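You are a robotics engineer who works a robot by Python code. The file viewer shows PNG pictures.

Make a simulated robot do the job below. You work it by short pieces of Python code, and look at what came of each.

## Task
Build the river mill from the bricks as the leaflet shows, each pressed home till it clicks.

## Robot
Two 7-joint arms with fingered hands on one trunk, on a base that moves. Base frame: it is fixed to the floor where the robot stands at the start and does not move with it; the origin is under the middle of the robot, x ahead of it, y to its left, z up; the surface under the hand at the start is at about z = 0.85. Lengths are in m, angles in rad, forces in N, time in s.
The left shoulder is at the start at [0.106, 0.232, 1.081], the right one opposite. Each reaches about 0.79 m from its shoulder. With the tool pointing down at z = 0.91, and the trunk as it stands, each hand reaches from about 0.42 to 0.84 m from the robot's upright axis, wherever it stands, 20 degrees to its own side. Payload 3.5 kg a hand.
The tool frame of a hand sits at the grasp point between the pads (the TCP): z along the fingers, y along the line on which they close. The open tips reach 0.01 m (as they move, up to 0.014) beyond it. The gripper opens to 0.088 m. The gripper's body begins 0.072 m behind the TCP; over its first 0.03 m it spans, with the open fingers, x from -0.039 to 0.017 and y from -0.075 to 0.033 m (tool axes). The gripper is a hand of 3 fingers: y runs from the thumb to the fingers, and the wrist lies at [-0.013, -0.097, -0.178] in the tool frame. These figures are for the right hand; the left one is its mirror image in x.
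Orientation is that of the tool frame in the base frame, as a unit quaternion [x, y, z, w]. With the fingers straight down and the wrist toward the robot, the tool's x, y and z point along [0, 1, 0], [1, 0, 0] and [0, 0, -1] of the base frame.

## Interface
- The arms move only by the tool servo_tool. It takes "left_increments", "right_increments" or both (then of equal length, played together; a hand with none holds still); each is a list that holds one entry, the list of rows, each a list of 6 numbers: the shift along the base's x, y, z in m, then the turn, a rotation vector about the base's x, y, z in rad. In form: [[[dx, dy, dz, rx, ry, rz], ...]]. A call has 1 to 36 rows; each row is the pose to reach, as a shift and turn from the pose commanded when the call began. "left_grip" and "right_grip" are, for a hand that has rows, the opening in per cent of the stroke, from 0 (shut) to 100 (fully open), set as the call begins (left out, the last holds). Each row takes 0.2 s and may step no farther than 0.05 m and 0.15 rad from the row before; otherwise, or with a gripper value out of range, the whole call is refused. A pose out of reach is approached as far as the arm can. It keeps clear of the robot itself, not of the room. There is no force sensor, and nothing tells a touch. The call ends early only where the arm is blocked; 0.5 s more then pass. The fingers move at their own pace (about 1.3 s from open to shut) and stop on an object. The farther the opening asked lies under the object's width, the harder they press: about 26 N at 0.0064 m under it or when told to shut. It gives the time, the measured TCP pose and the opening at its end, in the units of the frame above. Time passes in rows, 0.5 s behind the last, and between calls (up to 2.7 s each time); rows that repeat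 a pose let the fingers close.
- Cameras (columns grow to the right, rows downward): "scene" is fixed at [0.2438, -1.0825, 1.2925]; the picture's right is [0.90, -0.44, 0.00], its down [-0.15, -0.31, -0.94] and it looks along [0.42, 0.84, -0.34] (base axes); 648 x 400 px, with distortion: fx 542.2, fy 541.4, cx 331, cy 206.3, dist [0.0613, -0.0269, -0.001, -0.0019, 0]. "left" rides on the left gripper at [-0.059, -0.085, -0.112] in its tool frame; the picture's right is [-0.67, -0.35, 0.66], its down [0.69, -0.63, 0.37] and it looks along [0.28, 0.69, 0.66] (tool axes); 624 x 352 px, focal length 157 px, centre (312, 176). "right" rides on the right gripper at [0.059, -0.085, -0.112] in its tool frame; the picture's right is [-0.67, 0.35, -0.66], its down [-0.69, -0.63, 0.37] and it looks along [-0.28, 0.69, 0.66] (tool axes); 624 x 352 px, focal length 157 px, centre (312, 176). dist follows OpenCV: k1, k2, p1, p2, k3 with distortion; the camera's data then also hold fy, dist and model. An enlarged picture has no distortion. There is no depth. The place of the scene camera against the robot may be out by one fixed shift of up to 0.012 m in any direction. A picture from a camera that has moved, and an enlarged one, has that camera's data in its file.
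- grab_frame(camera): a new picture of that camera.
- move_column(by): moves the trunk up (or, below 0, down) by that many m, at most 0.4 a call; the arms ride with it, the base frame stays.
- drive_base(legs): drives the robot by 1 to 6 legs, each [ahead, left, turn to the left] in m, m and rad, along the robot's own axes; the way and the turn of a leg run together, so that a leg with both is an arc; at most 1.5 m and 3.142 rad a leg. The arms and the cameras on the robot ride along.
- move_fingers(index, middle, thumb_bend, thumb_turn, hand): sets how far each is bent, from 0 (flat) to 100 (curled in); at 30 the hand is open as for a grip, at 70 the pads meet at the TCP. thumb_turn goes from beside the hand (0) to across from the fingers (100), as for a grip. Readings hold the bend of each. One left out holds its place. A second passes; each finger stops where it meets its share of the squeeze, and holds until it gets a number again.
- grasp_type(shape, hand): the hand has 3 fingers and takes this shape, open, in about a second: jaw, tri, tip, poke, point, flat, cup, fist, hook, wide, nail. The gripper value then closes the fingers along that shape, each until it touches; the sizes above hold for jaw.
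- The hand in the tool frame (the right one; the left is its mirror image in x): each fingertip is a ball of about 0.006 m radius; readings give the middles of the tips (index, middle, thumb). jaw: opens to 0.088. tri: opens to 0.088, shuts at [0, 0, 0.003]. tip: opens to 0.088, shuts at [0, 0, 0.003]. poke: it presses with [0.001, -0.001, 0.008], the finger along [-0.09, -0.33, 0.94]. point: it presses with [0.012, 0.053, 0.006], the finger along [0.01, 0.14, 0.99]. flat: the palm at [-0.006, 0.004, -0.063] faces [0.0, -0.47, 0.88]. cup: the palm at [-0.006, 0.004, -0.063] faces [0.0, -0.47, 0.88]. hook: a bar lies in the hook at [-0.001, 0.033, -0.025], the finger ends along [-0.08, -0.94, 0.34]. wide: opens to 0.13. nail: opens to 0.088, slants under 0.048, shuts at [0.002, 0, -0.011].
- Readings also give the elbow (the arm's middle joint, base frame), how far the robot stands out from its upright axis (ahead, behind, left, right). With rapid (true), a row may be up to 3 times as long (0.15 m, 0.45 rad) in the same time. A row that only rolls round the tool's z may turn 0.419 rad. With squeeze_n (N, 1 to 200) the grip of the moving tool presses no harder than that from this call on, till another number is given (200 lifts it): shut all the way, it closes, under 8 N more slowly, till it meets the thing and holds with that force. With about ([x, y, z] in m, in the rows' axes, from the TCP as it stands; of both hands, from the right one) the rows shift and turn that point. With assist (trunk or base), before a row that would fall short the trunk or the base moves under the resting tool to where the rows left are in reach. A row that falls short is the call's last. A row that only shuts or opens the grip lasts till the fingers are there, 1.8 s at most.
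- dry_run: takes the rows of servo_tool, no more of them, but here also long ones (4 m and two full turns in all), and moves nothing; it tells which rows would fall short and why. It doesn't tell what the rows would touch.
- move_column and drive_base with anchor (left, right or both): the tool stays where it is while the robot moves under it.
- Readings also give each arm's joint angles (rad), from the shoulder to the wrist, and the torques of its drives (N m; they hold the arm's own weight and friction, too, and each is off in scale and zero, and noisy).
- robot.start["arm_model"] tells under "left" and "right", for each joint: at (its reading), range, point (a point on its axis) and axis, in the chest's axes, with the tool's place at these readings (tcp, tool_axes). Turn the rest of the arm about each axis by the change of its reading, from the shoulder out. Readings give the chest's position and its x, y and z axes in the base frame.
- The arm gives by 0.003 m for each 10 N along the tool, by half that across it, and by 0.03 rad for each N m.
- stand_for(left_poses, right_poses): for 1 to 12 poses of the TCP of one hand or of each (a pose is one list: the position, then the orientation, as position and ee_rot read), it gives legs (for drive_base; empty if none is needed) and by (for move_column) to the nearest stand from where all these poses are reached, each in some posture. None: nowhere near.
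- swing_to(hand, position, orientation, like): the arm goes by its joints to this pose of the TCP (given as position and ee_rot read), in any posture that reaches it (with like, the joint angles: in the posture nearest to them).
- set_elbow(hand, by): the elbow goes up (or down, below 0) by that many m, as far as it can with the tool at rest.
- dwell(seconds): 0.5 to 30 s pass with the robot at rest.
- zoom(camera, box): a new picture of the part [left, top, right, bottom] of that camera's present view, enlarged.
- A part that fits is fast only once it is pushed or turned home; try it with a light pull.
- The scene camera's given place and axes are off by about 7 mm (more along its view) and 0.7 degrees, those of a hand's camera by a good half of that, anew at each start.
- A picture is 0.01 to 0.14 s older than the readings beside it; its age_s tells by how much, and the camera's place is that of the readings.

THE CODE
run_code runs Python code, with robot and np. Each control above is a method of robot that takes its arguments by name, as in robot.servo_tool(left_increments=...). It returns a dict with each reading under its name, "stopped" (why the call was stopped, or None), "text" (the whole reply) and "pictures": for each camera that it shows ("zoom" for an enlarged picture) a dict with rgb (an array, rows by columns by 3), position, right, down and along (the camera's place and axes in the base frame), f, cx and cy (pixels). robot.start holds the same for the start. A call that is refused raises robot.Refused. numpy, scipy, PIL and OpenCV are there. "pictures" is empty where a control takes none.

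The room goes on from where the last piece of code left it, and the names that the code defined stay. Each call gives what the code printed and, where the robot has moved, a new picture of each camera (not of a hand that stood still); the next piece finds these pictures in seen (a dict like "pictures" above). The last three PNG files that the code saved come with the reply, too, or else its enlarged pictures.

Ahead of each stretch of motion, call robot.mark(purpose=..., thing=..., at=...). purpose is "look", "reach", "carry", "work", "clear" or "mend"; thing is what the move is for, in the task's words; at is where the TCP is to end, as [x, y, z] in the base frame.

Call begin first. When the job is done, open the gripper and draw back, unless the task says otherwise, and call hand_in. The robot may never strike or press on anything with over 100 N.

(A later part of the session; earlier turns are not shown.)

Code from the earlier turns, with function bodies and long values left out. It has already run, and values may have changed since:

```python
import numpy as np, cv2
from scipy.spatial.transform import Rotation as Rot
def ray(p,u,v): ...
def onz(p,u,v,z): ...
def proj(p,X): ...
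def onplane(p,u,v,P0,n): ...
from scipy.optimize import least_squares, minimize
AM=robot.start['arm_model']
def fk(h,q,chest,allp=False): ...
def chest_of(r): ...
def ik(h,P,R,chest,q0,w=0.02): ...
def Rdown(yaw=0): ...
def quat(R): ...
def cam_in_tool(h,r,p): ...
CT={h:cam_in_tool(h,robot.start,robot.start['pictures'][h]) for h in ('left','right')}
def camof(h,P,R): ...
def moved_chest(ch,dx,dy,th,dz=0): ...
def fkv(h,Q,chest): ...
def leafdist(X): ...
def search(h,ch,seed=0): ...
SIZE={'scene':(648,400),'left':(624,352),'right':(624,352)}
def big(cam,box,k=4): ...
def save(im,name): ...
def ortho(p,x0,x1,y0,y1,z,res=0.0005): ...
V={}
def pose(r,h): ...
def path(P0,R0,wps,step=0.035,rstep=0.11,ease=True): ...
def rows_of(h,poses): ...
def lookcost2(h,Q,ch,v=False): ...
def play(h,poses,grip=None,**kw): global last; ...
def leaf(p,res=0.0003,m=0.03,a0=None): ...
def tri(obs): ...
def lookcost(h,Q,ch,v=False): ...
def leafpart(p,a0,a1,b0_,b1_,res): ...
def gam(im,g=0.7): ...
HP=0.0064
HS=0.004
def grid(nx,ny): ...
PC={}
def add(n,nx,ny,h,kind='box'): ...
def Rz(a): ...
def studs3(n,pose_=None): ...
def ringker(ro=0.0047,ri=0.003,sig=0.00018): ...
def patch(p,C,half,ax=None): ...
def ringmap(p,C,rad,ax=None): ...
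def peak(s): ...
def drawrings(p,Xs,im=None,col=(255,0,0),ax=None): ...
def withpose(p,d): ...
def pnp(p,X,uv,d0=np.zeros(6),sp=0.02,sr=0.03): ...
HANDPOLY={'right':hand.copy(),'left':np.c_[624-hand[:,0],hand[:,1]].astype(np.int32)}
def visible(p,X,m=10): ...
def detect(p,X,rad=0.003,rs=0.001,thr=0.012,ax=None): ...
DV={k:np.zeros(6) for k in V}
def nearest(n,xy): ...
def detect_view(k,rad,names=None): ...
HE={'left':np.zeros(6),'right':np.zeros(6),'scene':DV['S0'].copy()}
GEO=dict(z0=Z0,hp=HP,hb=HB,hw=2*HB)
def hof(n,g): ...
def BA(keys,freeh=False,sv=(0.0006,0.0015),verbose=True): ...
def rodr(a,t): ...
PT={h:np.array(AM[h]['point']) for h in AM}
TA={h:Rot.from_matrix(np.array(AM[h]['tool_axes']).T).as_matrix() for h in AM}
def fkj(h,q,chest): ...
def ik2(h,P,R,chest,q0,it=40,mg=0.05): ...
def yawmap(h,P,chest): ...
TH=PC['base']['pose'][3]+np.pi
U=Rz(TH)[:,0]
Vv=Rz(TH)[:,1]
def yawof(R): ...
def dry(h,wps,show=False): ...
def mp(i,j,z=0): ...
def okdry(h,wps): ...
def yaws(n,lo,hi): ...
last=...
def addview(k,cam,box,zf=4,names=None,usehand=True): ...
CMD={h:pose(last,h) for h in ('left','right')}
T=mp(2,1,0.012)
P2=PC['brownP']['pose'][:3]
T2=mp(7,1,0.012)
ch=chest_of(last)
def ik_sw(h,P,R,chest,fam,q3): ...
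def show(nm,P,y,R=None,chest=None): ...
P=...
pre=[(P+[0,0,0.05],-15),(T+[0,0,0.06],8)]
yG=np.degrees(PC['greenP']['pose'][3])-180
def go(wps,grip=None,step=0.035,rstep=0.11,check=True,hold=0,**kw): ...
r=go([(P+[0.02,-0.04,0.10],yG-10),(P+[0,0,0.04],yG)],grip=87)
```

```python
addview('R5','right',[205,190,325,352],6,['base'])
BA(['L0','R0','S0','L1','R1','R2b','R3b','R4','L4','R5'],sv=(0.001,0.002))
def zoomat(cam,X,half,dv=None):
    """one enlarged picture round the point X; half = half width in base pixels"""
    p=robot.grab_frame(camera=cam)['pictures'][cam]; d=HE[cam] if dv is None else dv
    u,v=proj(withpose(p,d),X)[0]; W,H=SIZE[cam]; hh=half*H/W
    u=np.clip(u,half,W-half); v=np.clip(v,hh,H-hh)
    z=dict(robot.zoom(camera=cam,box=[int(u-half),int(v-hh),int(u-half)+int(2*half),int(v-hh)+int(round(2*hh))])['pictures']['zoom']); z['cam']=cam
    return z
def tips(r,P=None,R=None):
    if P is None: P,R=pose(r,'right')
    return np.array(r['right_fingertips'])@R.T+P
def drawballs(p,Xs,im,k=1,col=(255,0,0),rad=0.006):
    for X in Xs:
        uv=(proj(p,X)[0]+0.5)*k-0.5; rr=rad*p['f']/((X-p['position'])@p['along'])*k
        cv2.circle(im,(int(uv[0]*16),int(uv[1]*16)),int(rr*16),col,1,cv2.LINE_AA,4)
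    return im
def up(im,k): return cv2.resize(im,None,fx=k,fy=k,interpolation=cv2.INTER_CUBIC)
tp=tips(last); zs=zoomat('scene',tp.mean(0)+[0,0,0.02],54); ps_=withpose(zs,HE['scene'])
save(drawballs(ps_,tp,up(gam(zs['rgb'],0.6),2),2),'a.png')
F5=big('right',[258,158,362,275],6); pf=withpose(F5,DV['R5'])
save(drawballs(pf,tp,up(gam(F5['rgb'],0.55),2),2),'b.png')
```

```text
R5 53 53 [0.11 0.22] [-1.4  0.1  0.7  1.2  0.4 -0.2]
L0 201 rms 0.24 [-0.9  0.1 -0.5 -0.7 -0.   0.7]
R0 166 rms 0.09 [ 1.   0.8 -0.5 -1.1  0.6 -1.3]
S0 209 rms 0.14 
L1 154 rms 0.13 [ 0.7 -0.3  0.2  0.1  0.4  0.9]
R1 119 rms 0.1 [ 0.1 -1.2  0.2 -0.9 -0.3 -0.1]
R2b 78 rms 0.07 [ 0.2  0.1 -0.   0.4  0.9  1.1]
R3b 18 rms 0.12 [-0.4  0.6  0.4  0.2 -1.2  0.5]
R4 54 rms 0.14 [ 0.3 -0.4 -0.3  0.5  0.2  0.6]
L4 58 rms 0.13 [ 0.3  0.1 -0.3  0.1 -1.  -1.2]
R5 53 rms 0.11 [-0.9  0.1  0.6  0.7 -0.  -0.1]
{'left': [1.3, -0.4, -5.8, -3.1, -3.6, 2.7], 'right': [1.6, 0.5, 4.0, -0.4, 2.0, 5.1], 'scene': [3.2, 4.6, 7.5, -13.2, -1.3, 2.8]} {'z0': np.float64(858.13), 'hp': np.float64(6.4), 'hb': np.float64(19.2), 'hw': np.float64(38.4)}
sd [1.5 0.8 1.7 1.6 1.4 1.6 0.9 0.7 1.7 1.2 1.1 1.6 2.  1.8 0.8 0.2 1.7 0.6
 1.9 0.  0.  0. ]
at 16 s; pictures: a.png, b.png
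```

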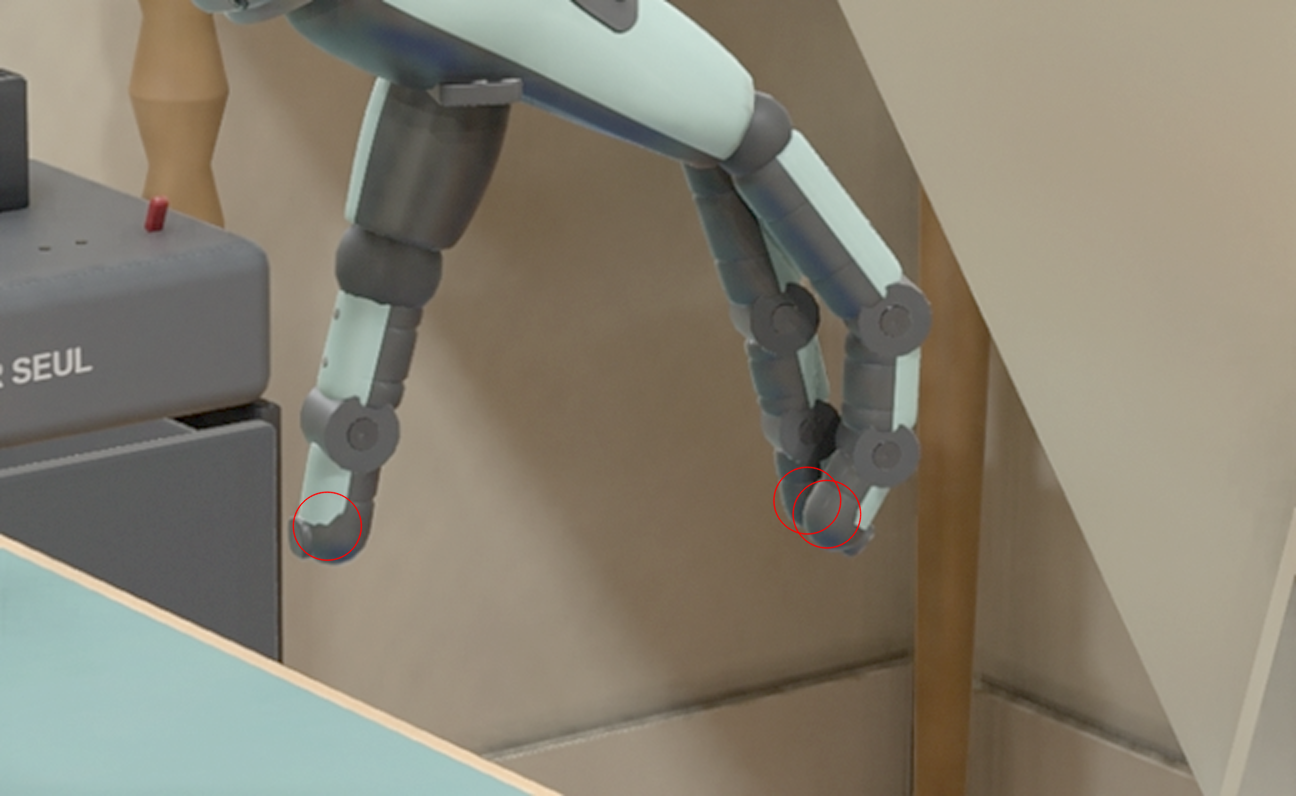

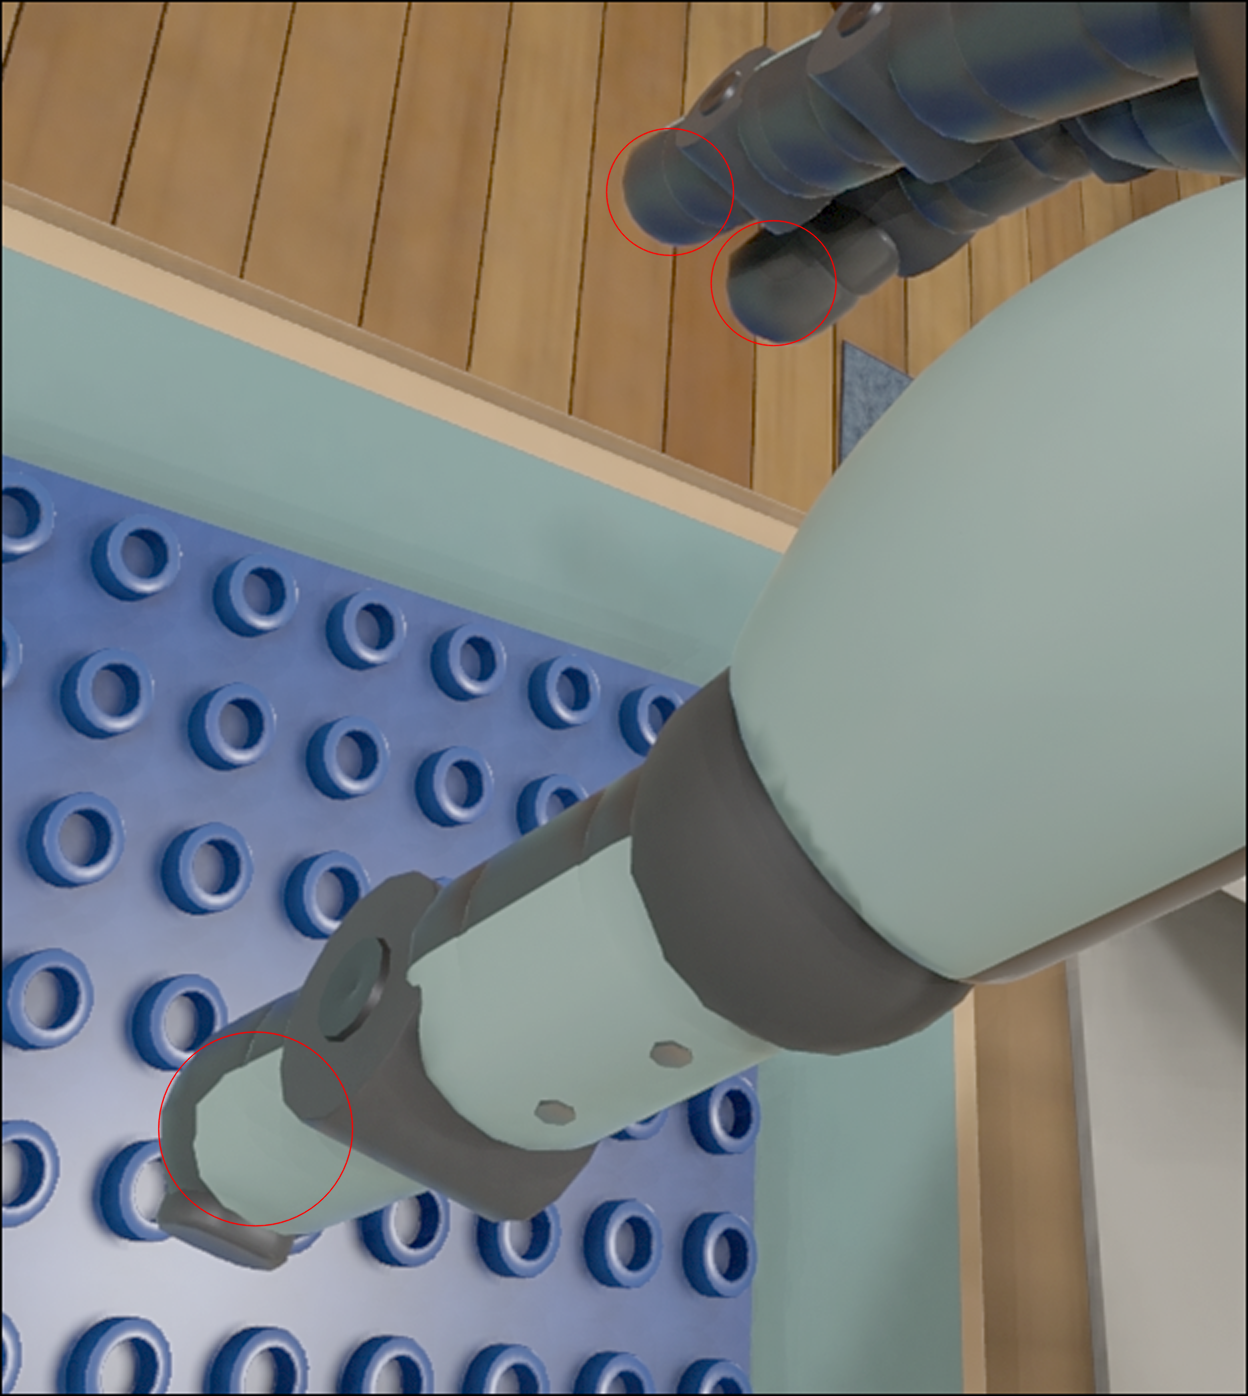

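```python
g=robot.grab_frame(camera='right'); print(g.keys(),g['text'][:300])
cs=[];As=[]
for k in ('R0','R1','R2b','R3b','R4','R5'):
    c,A=cam_in_tool('right',V[k]['st'],withpose(V[k],DV[k])); cs.append(c); As.append(A)
    print(k,(c*1000).round(1),(Rot.from_matrix(A@CT['right'][1].T).as_rotvec()*1000).round(1))
CC=cs[-1]-np.array([-0.0012,0.0008,0.0003]); CA=Rot.from_matrix(np.array(As)).mean().as_matrix(); print(CC,np.mean(cs,0))
def ppos(n,dz=0): return PC[n]['pose'][:3]+[0,0,dz]
def pyaw(n,near):
    a=np.degrees(PC[n]['pose'][3]); return a+90*np.round((near-a)/90)
for y,yp in ((-15,8),(-105,-82)):
    dry('right',[(ppos('greenP',0.04),pyaw('greenP',y)),(ppos('greenP',0.01),pyaw('greenP',y)),(mp(2,1,0.04),yp),(mp(2,1,0.01),yp),(ppos('brownP',0.04),-75),(ppos('brownP',0.01),-75),(mp(7,1,0.01),-82)],True)
save(np.zeros((8,8,3),np.uint8),'a.png')
```

```text
dict_keys(['stopped', 'text', 'taken', 'pictures']) taken
R0 [  57.   -81.5 -110.9] [-1.9  0.5  4.5]
R1 [  57.5  -81.  -110.6] [-1.2  1.8  4.5]
R2b [  57.1  -84.4 -109.8] [-5.4  0.2  2.8]
R3b [  56.1  -83.8 -109.3] [-5.1  2.1  2.7]
R4 [  56.9  -82.7 -110.2] [-3.8  1.1  5. ]
R5 [  55.6  -80.9 -110.4] [-3.8  3.3  7.3]
[ 0.05677922 -0.08171127 -0.11069396] [ 0.05670022 -0.08237747 -0.11019702]
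[1, 2, 3, 4, 5, 6, 7] every row is in reach
right fingertips at the last pose, as now bent (base frame): [[0.778, -0.253, 0.869], [0.764, -0.255, 0.87], [0.761, -0.166, 0.87]]
[1, 2, 3, 4, 5, 6, 7] right hand would fall short: row 1, 2, 3, 5 (row 1: the arm is stretched; short by 0.084 m and 0.332 rad; another posture of the arm reaches the last pose; with assist the robot looks for a place from which the rows are in reach)
right fingertips at the last pose, as now bent (base frame): [[0.778, -0.253, 0.869], [0.764, -0.255, 0.87], [0.761, -0.166, 0.87]]
at 16 s; pictures: scene, a.png
```

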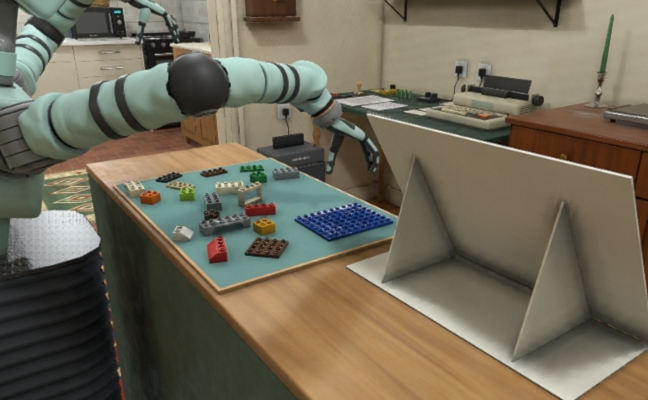

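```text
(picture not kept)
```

```python
def cam2tcp(p):
    M=np.array([p['right'],p['down'],p['along']]).T; R=M@CA.T; return p['position']-R@CC,R
CMD['right']=cam2tcp(withpose(V['R5'],DV['R5'])); print(CMD['right'][0])
robot.mark(purpose='reach',thing='green 2x4 plate',at=ppos('greenP',0.011).tolist())
y=pyaw('greenP',-15)
r=go([(ppos('greenP',0.075)+[0.005,-0.04,0],y),(ppos('greenP',0.036),y)],step=0.04)
```

```text
[ 0.76922319 -0.11356434  0.95342178]
right t 19.0 P [0.6803 0.2775 0.8907] err mm [ 2.2  1.8 -3.4] rot err mrad [2. 4. 3.] gap 0.0781 stopped None
at 19 s; pictures: scene, right
```

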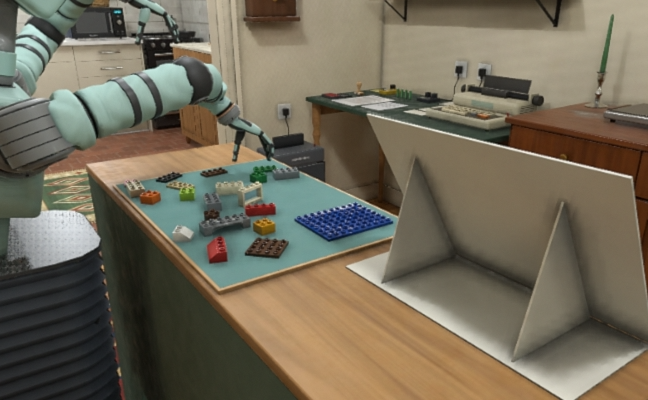

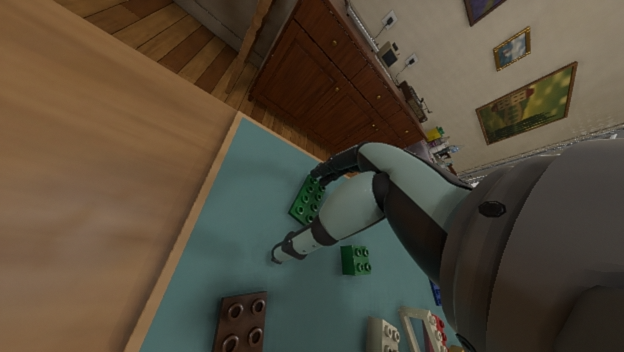

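```python
HANDPOLY['right']=np.array([(624,135),(480,165),(440,168),(380,145),(362,150),(375,172),(345,185),(332,200),(345,232),(385,218),(410,255),(440,290),(470,352),(624,352)],np.int32)
def shot(cam,Xs,zf=4,m=8):
    p=robot.grab_frame(camera=cam)['pictures'][cam]; p=dict(p); p['cam']=cam; q=withpose(p,HE[cam]); Xs=np.atleast_2d(Xs)
    ok=visible(q,Xs,2); uv=proj(q,Xs[ok]); W,H=SIZE[cam]
    l,t=np.maximum(uv.min(0)-m,0); r_,b=np.minimum(uv.max(0)+m,[W,H])
    return big(cam,[l,t,r_,b],zf)
def fitcam(v,names,rad=0.004,d0=None,sp=0.002,sr=0.003,thr=0.12):
    he=HE[v['cam']]; d=he.copy() if d0 is None else d0
    for rd in (rad,0.001):
        p=withpose(v,d); o=[]
        for n in names:
            oo=[(n,i,uv,s) for i,uv,s in detect(p,studs3(n),rd,rs=0.0007) if s>thr]
            if len(oo)>=2: o+=oo
        X=np.array([studs3(n)[i] for n,i,uv,s in o]); uv=np.array([x[2] for x in o]); keep=np.ones(len(o),bool)
        for it in range(2):
            f=lambda d:np.r_[(proj(withpose(v,d),X[keep])-uv[keep]).ravel()/0.3,(d-he)[:3]/sp,(d-he)[3:]/sr]
            d=least_squares(f,d,loss='soft_l1',f_scale=2,x_scale=0.001).x
            er=np.linalg.norm(proj(withpose(v,d),X)-uv,axis=1); keep=er<max(1.0,2.5*np.median(er))
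    used={}
    for x,k in zip(o,keep): used[x[0]]=used.get(x[0],0)+int(k)
    print(v['cam'],'fit',used,'drop',int((~keep).sum()),'rms',np.sqrt(np.mean(er[keep]**2)).round(2),'d',((d-he)*1000).round(1))
    return withpose(v,d),[x for x,k in zip(o,keep) if k]
def fmt(P,R):
    y=yawof(R); t=Rot.from_matrix(R@Rdown(y).T).as_rotvec()
    return 'P %s yaw %.2f tilt mrad %s'%((P*1000).round(1),np.degrees(y),(t[:2]*1000).round(1))
HIST=[]
def locate(names,sync=True,zf=4):
    global pv
    v=shot('right',np.vstack([studs3(n) for n in names]),zf); pv,o=fitcam(v,names)
    P,R=cam2tcp(pv); print('vision',fmt(P,R)); print('cmd   ',fmt(*CMD['right'])); print('read  ',fmt(*pose(last,'right')))
    HIST.append((P,R,CMD['right'],pose(last,'right')))
    if sync: CMD['right']=(P,R)
    return P,R
Pv,Rv=locate(['greenP','green','brownP','creamB'])
tp=tips(last,Pv,Rv)
save(drawballs(pv,tp,drawrings(pv,np.vstack([studs3(n) for n in ['greenP','green','brownP','creamB']]))),'a.png')
zs=zoomat('scene',tp.mean(0),36); save(drawballs(withpose(zs,HE['scene']),tp,up(gam(zs['rgb'],0.6),2),2),'b.png')
```

```text
right fit {'green': 4, 'brownP': 4, 'creamB': 2} drop 0 rms 0.11 d [-1.  -0.4  0.7 -0.8  2.1  0.7]
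vision P [680.1 278.2 891.1] yaw -14.86 tilt mrad [0.6 3.4]
cmd    P [678.1 275.7 894.1] yaw -14.95 tilt mrad [0. 0.]
read   P [680.3 277.5 890.7] yaw -14.79 tilt mrad [1.9 4. ]
at 19 s; pictures: a.png, b.png
```

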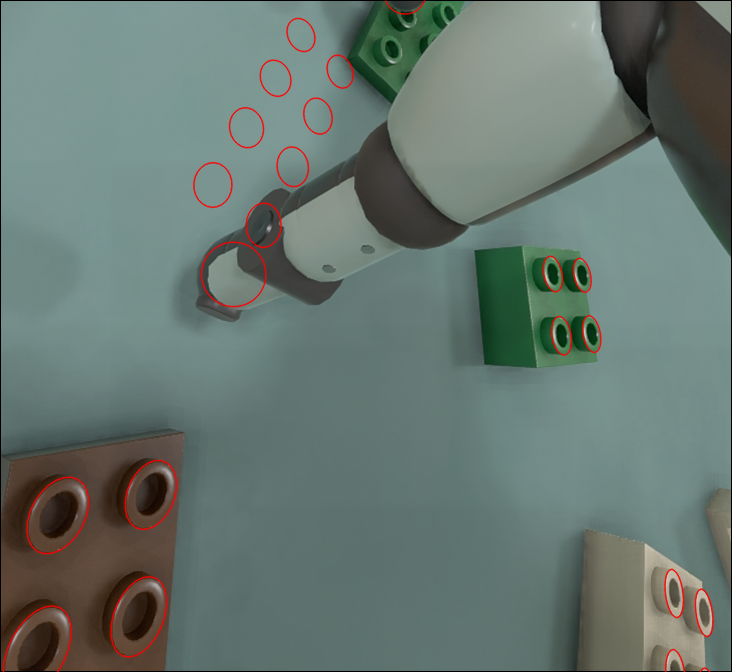

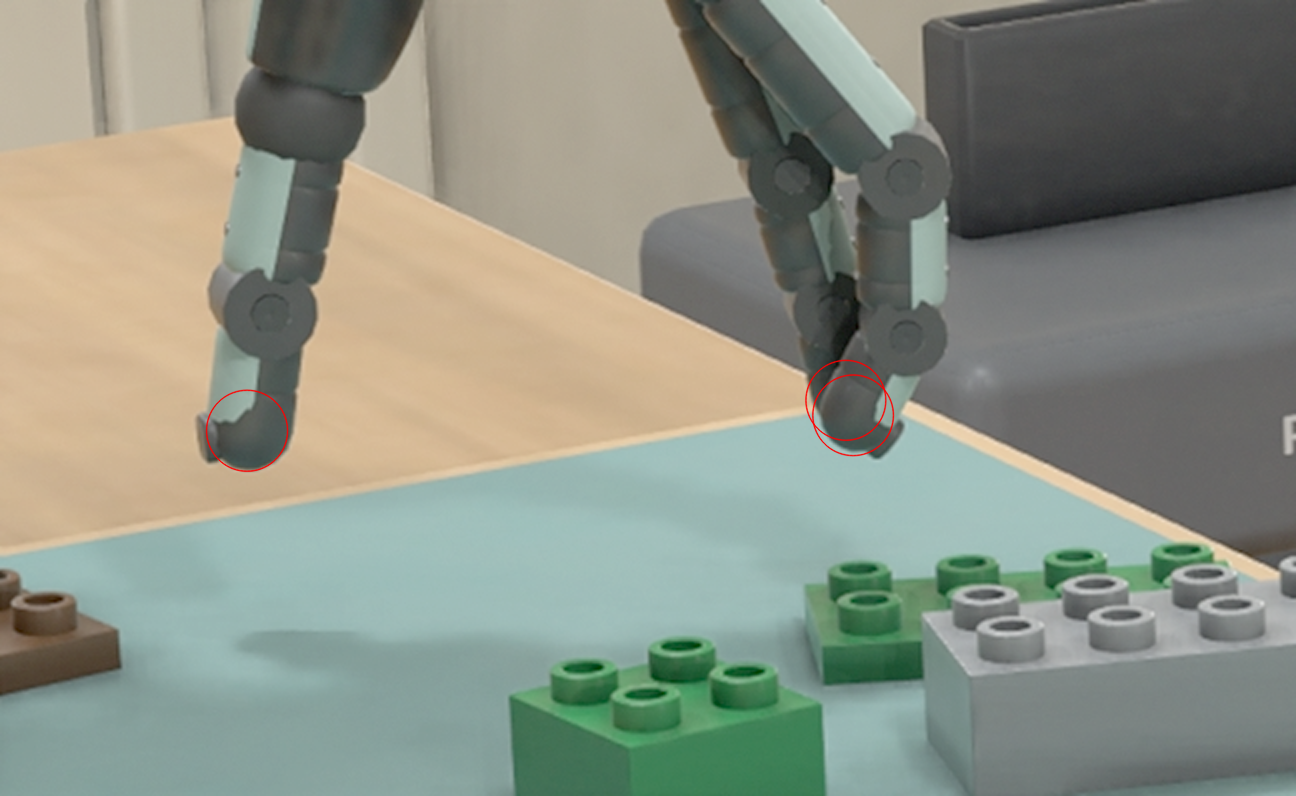

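```python
def scenecheck(names=None,show=True):
    v=big('scene',[105,150,400,295],6) if names is None else shot('scene',np.vstack([studs3(n) for n in names]),6)
    p=withpose(v,HE['scene']); out={}
    for n in (names or PC):
        X=studs3(n); o=[x for x in detect(p,X,0.003) if x[2]>0.13]
        if len(o)<2: out[n]='?'; continue
        D=np.array([onz(p,*uv,X[i,2])-X[i] for i,uv,s in o]); out[n]=(len(o),(np.median(D,0)[:2]*1000).round(1).tolist())
    print(out)
    if show: save(drawrings(p,np.vstack([studs3(n) for n in (names or PC)])),'s.png')
    return p
sp_=scenecheck()
vl=big('left',[395,70,551,190],4); save(drawrings(withpose(vl,DV['L4']),np.vstack([studs3(n) for n in ('greenP','greyA','green','brownP')])),'a.png')
vr=big('right',[270,150,374,235],6); save(gam(vr['rgb']),'b.png')
```

```text
{'base': (80, [-0.0, -0.0]), 'greenP': '?', 'brownP': (8, [-0.1, -0.1]), 'blackP': (8, [-0.0, 0.1]), 'tanP': (8, [-0.0, 0.1]), 'pink': (2, [0.1, 0.5]), 'brown44': (16, [0.0, -0.1]), 'creamA': (8, [0.0, 0.2]), 'creamB': (8, [-0.1, -0.3]), 'greyA': (8, [-0.1, -0.1]), 'greyB': (7, [-0.0, 0.0]), 'orange': (4, [0.1, 0.2]), 'lime': (4, [-0.0, 0.0]), 'green': (4, [-0.1, -0.1]), 'yellow': (4, [-0.0, -0.0]), 'round': (4, [-0.1, -0.1]), 'window': (4, [-0.1, -0.2]), 'arch': (12, [-0.0, 0.1]), 'redA': (4, [-0.1, -0.2]), 'redB': (4, [-0.0, 0.0]), 'white': (2, [0.0, 0.0])}
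at 19 s; pictures: s.png, a.png, b.png
```

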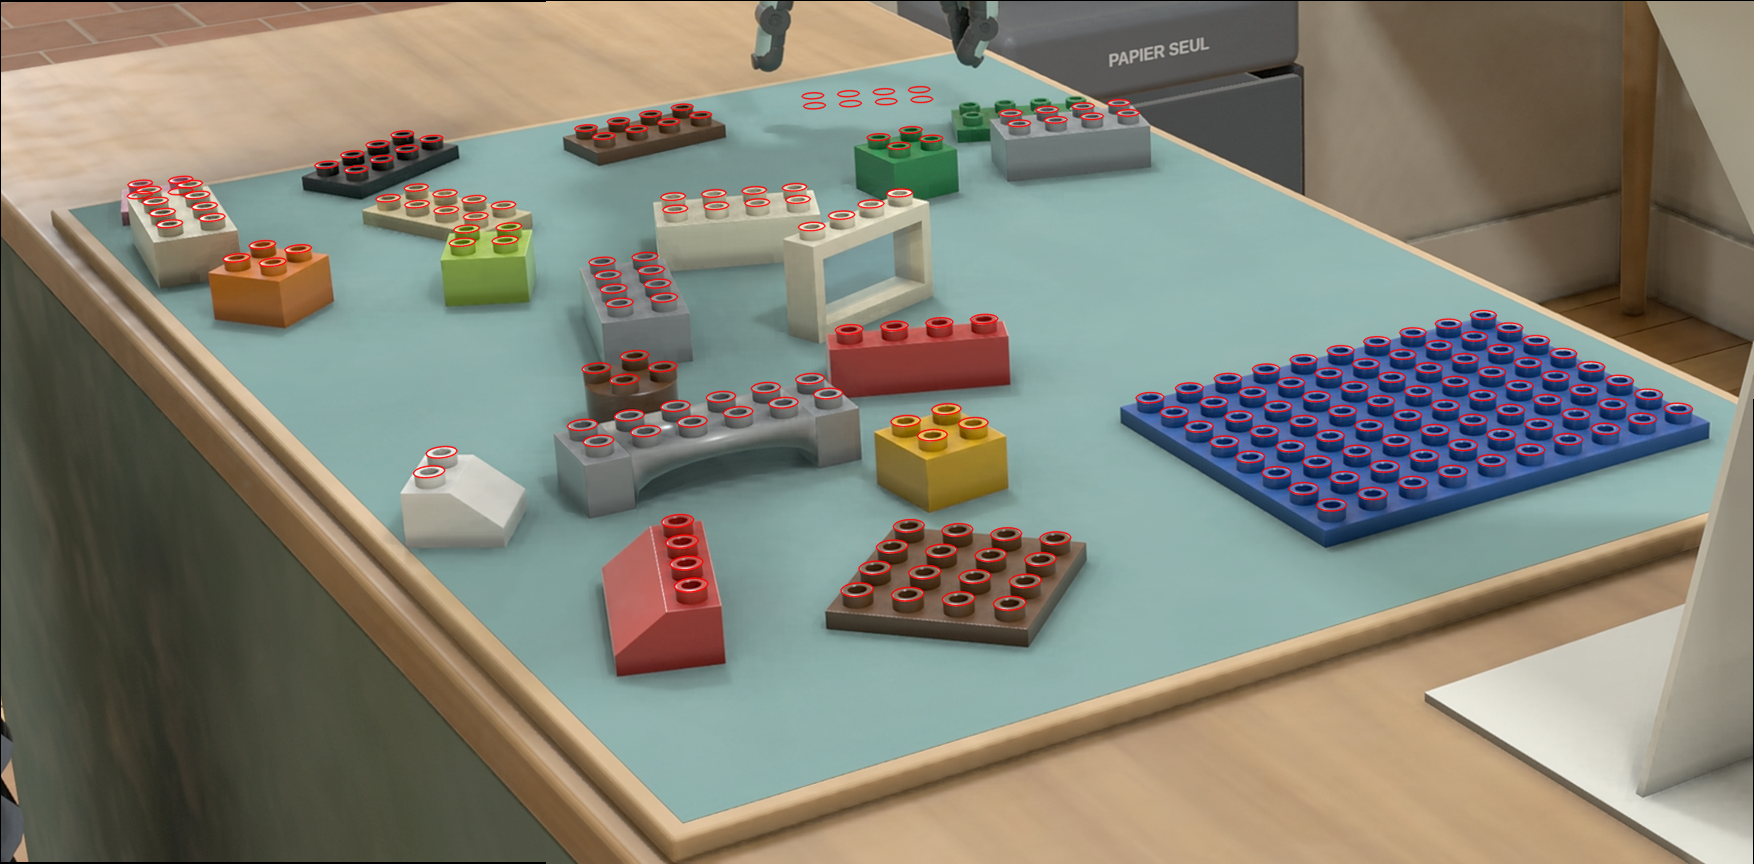

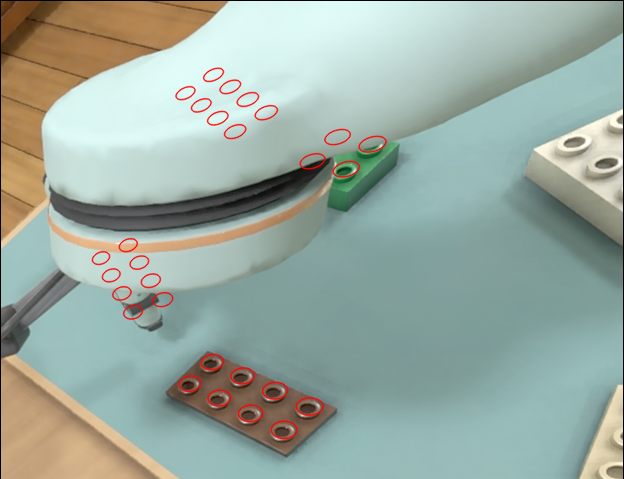

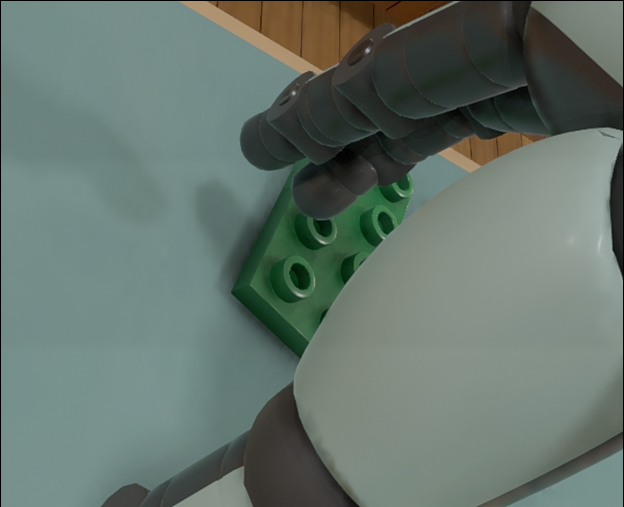

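```python
def fitflat(n,views,rad=0.004,thr=0.13,z=False):
    """x, y, yaw (and z) of a level piece from calibrated views"""
    for rd in (rad,0.001):
        X=studs3(n); ob=[(p,i,uv) for p in views for i,uv,s in detect(p,X,rd,rs=0.001) if s>thr]
        p0=PC[n]['pose'].copy(); keep=np.ones(len(ob),bool)
        def er(x):
            Y=studs3(n,x); return np.array([proj(p,Y[i])[0]-uv for p,i,uv in ob])
        for it in range(2):
            x=least_squares(lambda x:np.r_[er(x)[keep].ravel()/0.3,(x-p0)/[0.01,0.01,0.01 if z else 1e-6,0.1]],p0,loss='soft_l1',f_scale=2,x_scale=0.001).x
            e_=np.linalg.norm(er(x),axis=1); keep=e_<max(1.0,2.5*np.median(e_))
        PC[n]['pose']=x
    print(n,'studs',[sum(1 for o,k in zip(ob,keep) if k and o[0] is p) for p in views],'drop',int((~keep).sum()),'rms',np.sqrt(np.mean(e_[keep]**2)).round(2),'pose',(x[:3]*1000).round(1),np.degrees(x[3]).round(2))
    return x
zt=GEO['z0']+HP+HS
a_=onz(sp_,970,106,zt); b_=onz(sp_,1076,100,zt); X=studs3('greenP'); i0=np.argmin(np.linalg.norm(proj(sp_,X)-[812,96],axis=1))
PC['greenP']['pose'][:2]+=(a_-X[i0])[:2]; print(PC['greenP']['pose'])
dpv=np.r_[0,0,0,0,0,0]; pr=dict(vr); pr.update({k:pv[k] for k in ('position','right','down','along')})
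fitflat('greenP',[sp_,pr])
save(drawrings(pr,studs3('greenP')),'b.png')
y=pyaw('greenP',-15)
dry('right',[(ppos('greenP',0.036),y),(ppos('greenP',0.01),y),(ppos('greenP',0.06),y),(mp(2,1,0.04),8),(mp(2,1,0.0),8)],True)
```

```text
[0.73613976 0.22759463 0.85813149 2.88072782]
greenP studs [5, 3] drop 0 rms 0.15 pose [736.6 230.3 858.1] 165.07
[1, 2, 3, 4, 5] every row is in reach
right fingertips at the last pose, as now bent (base frame): [[0.728, -0.208, 0.863], [0.73, -0.222, 0.864], [0.641, -0.225, 0.864]]
at 19 s; pictures: scene, b.png
```

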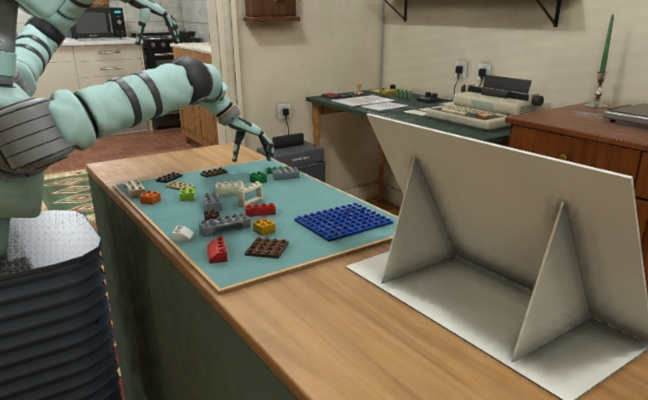

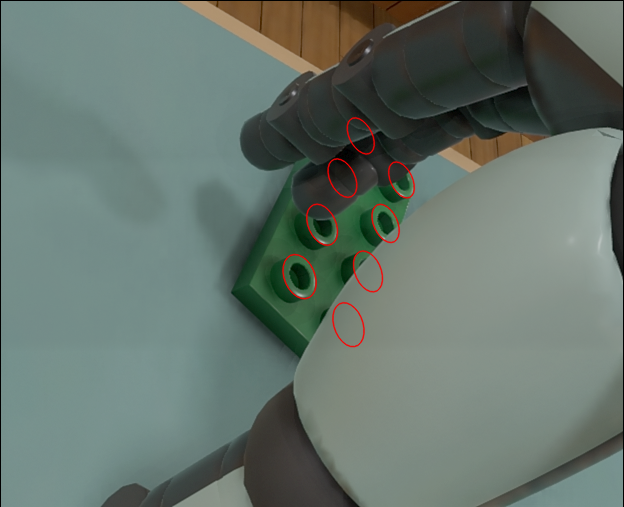

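```python
robot.mark(purpose='reach',thing='green 2x4 plate',at=ppos('greenP',0.010).tolist())
y=pyaw('greenP',-15)
r=go([(ppos('greenP',0.034)+[-0.012,0.01,0],y),(ppos('greenP',0.024),y)],grip=80,step=0.025)
print(r['right_fingertips'])
```

```text
right t 20.6 P [0.7357 0.2287 0.8846] err mm [-0.9 -1.6  2.5] rot err mrad [-2. -4.  2.] gap 0.0728 stopped None
[[0.005, 0.0407, 0.0039], [-0.0092, 0.0406, 0.0031], [0.0005, -0.0409, 0.0021]]
at 21 s; pictures: scene, right
```

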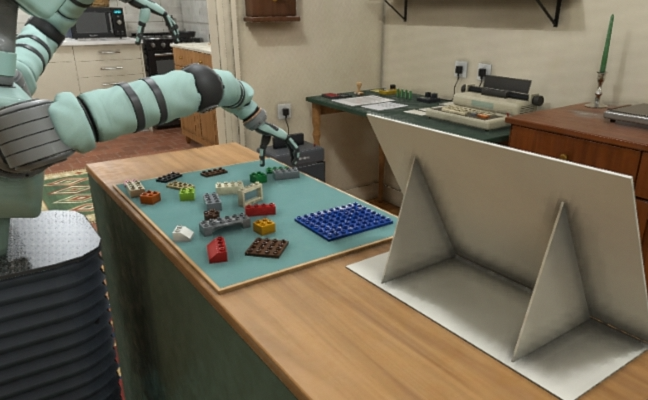

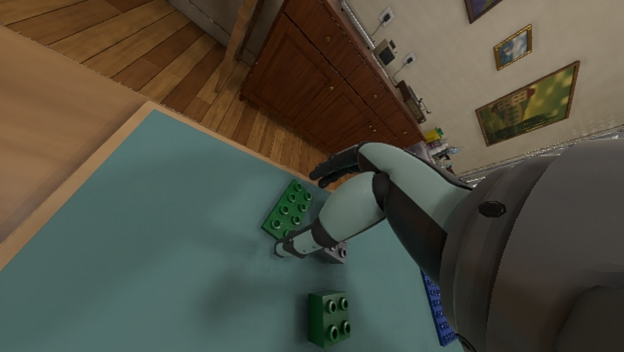

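```python
Pv,Rv=locate(['greenP','green','greyA'])
tp=tips(last,Pv,Rv); print((tp-ppos('greenP'))@Rv*1000)
save(drawballs(pv,tp,drawrings(pv,np.vstack([studs3(n) for n in ['greenP','green','greyA']]))),'a.png')
zs=withpose(zoomat('scene',tp.mean(0),36),HE['scene']); save(up(drawballs(zs,tp,drawrings(zs,studs3('greenP'))),2),'b.png')
```

```text
right fit {'greenP': 7, 'green': 4} drop 0 rms 0.14 d [-0.4  0.7 -0.9  1.2  0.8  1.5]
vision P [734.8 229.  884.3] yaw -14.80 tilt mrad [-0.6 -5.8]
cmd    P [736.6 230.3 882.1] yaw -14.93 tilt mrad [0. 0.]
read   P [735.7 228.7 884.6] yaw -14.79 tilt mrad [-1.9 -4. ]
[[  3.37696057  39.43896782 -22.24444672]
 [-10.82303943  39.33896782 -23.04444672]
 [ -1.12303943 -42.16103218 -24.04444672]]
at 21 s; pictures: a.png, b.png
```

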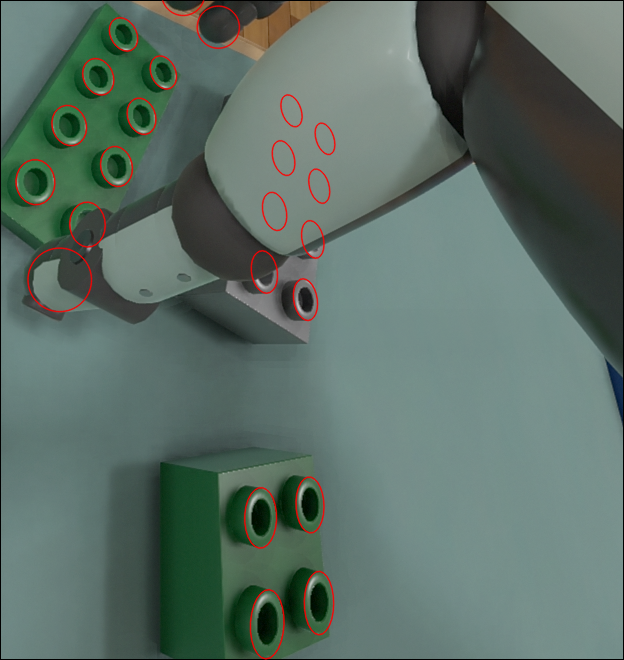

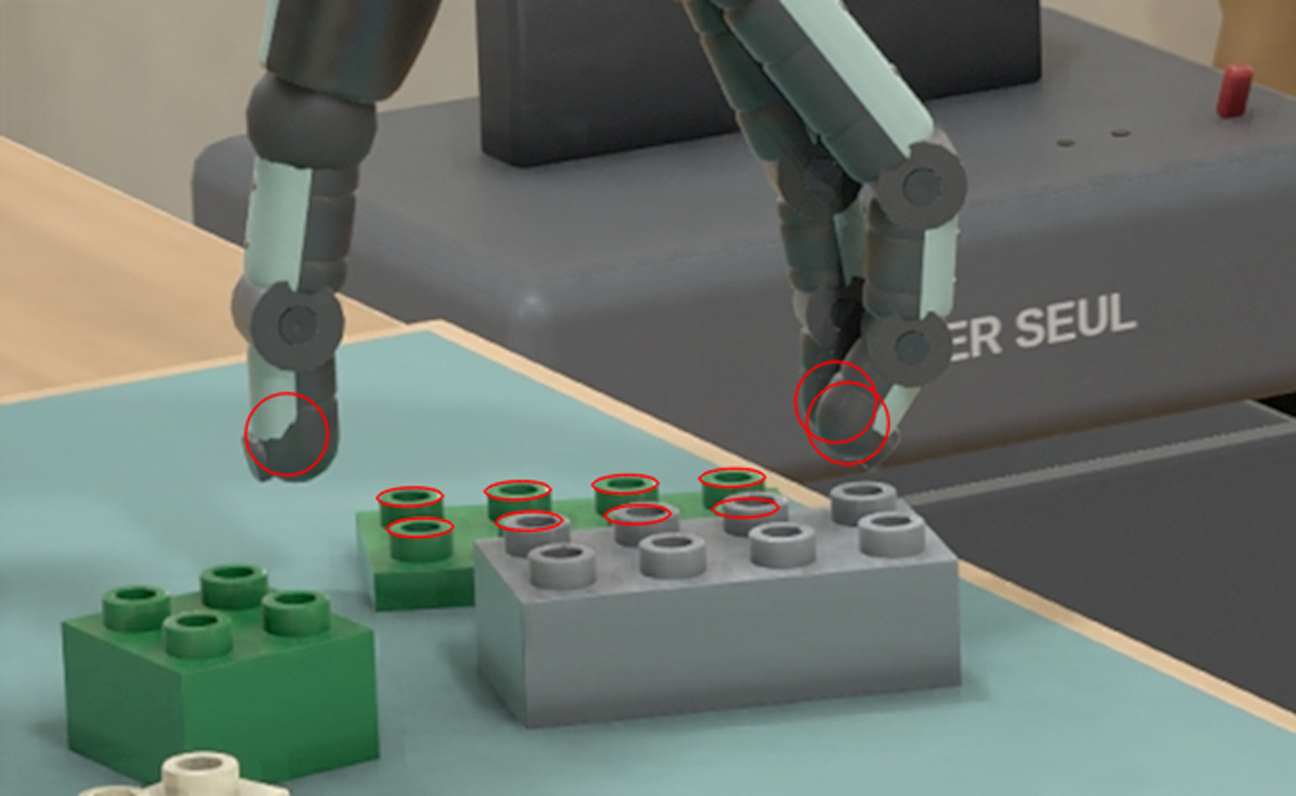

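```python
def grip(g,n=1,**kw):
    r=play('right',[CMD['right']]*n,g,**kw); print('tips',(np.array(r['right_fingertips'])*1000).round(1).tolist(),r['right_bend']); return r
y=pyaw('greenP',-15)
r=go([(ppos('greenP',0.0092),y)],step=0.006,rstep=0.05)
print((np.array(r['right_fingertips'])*1000).round(1).tolist(), r['right_joint torques'])
r=grip(0); print(r['right_joint torques'])
```

```text
right t 21.7 P [0.7367 0.23   0.8688] err mm [ 0.1 -0.3  1.5] rot err mrad [5. 4. 1.] gap 0.0723 stopped None
[[5.0, 40.7, 3.9], [-9.2, 40.6, 3.1], [0.2, -42.0, 2.8]] [16.29, 5.01, 4.17, -1.87, -0.39, -0.07, -0.01]
right t 22.8 P [0.7378 0.2297 0.8709] err mm [ 1.2 -0.6  3.6] rot err mrad [4. 1. 1.] gap 0.0549 stopped None
tips [[4.3, 33.1, 4.0], [-8.7, 30.3, 3.4], [-0.4, -33.5, 2.9]] [45.0, 48.0, 44.0, 99.0]
[13.39, 3.59, 3.29, -0.97, 0.3, 0.2, -0.1]
at 23 s; pictures: scene, right
```

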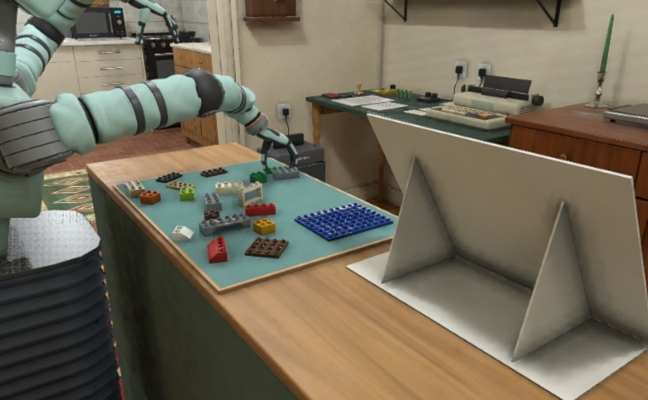

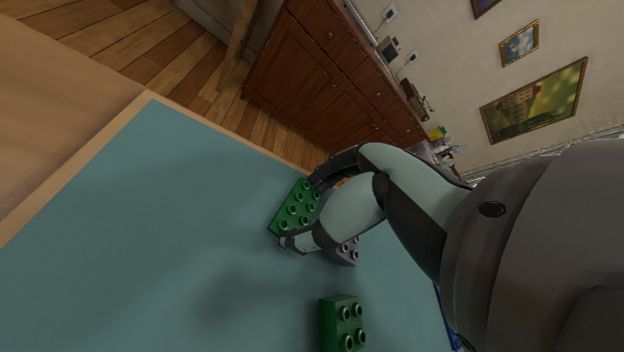

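```python
Pv,Rv=locate(['greenP','green'],sync=False)
tp=tips(last,Pv,Rv); print(((tp-ppos('greenP'))@Rv*1000).round(1))
vr=big('right',[258,165,362,275],6); pr=dict(vr); pr.update({k:pv[k] for k in ('position','right','down','along')})
save(up(drawballs(pr,tp,drawrings(pr,studs3('greenP'))),2),'a.png')
zs=withpose(zoomat('scene',tp.mean(0),36),HE['scene']); save(up(drawballs(zs,tp,drawrings(zs,studs3('greenP'))),2),'b.png')
```

```text
right fit {'greenP': 6, 'green': 4} drop 1 rms 0.93 d [ 2.1  0.2  0.3  1.6 -0.3  8.1]
vision P [737.4 229.9 871.6] yaw -15.08 tilt mrad [11.3 -4.7]
cmd    P [736.6 230.3 867.3] yaw -14.93 tilt mrad [-0. -0.]
read   P [737.8 229.7 870.9] yaw -14.86 tilt mrad [4.4 0.9]
[[  4.3  34.   -9.5]
 [ -8.7  31.2 -10.1]
 [ -0.4 -32.6 -10.6]]
at 23 s; pictures: a.png, b.png
```

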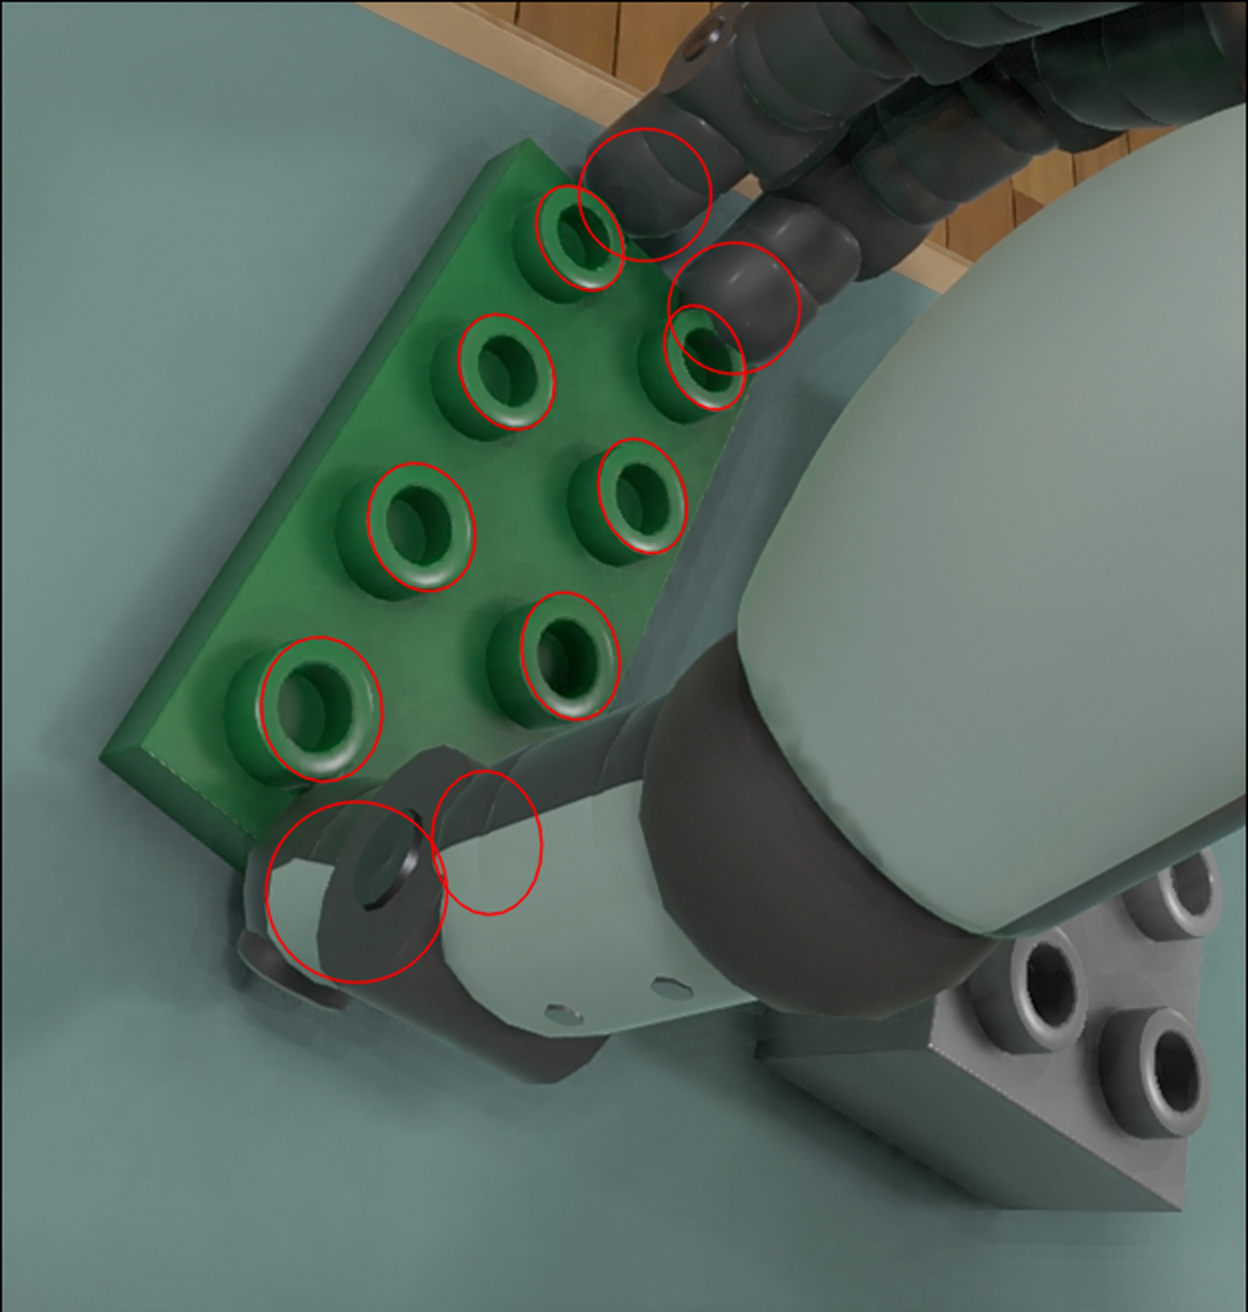

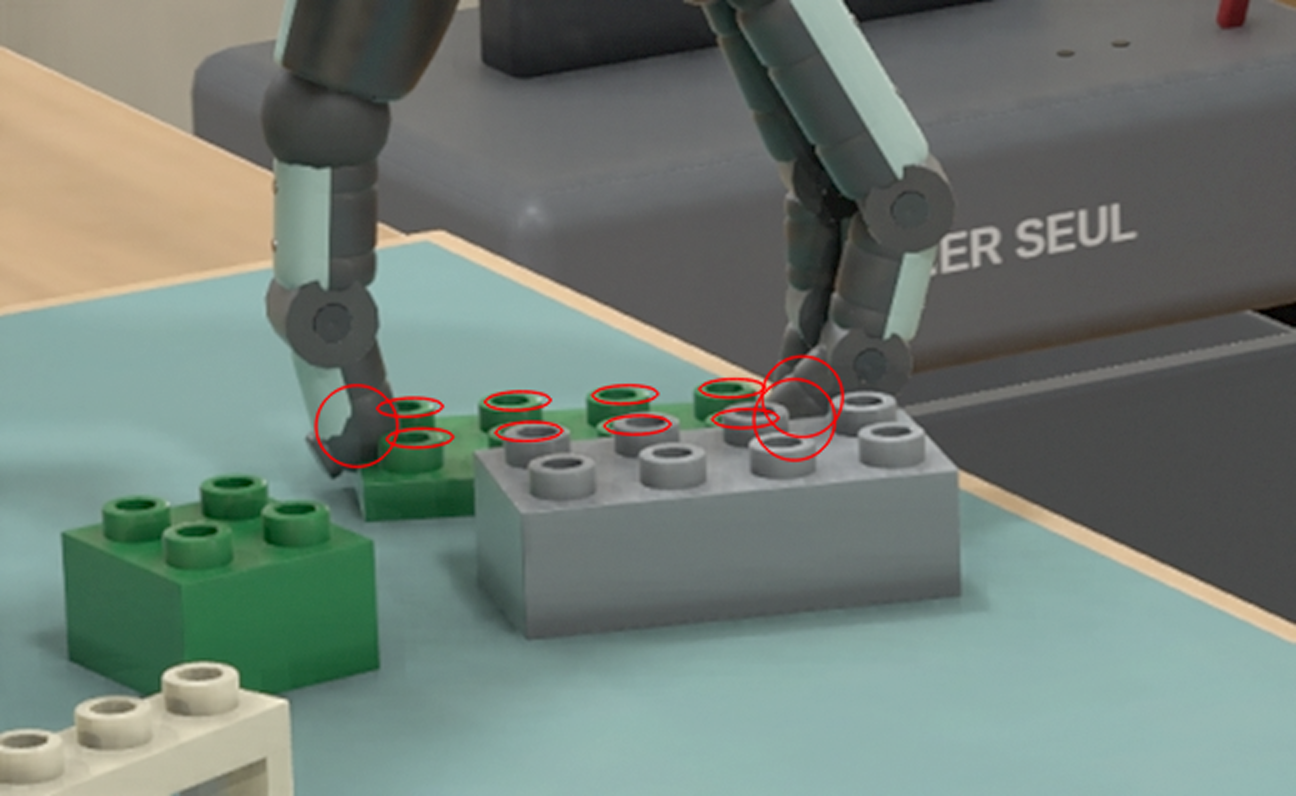

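```python
robot.mark(purpose='mend',thing='green 2x4 plate',at=ppos('greenP',0.008).tolist())
P0,R0=CMD['right']
r=play('right',[(P0+[0,0,0.002],R0),(P0+[0,0,0.003],R0),(P0+[0,0,0.002],R0),(P0+[0,0,0.0005],R0),(P0-[0,0,0.001],R0)],81)
print((np.array(r['right_fingertips'])*1000).round(1).tolist(), r['right_joint torques'])
```

```text
right t 24.3 P [0.7348 0.229  0.867 ] err mm [-1.8 -1.3  0.7] rot err mrad [4. 1. 1.] gap 0.0728 stopped None
[[5.1, 42.1, 3.5], [-8.7, 42.4, 3.0], [0.1, -42.8, 2.5]] [15.39, 4.08, 3.81, -2.0, -0.18, -0.01, 0.04]
at 24 s; pictures: scene, right
```

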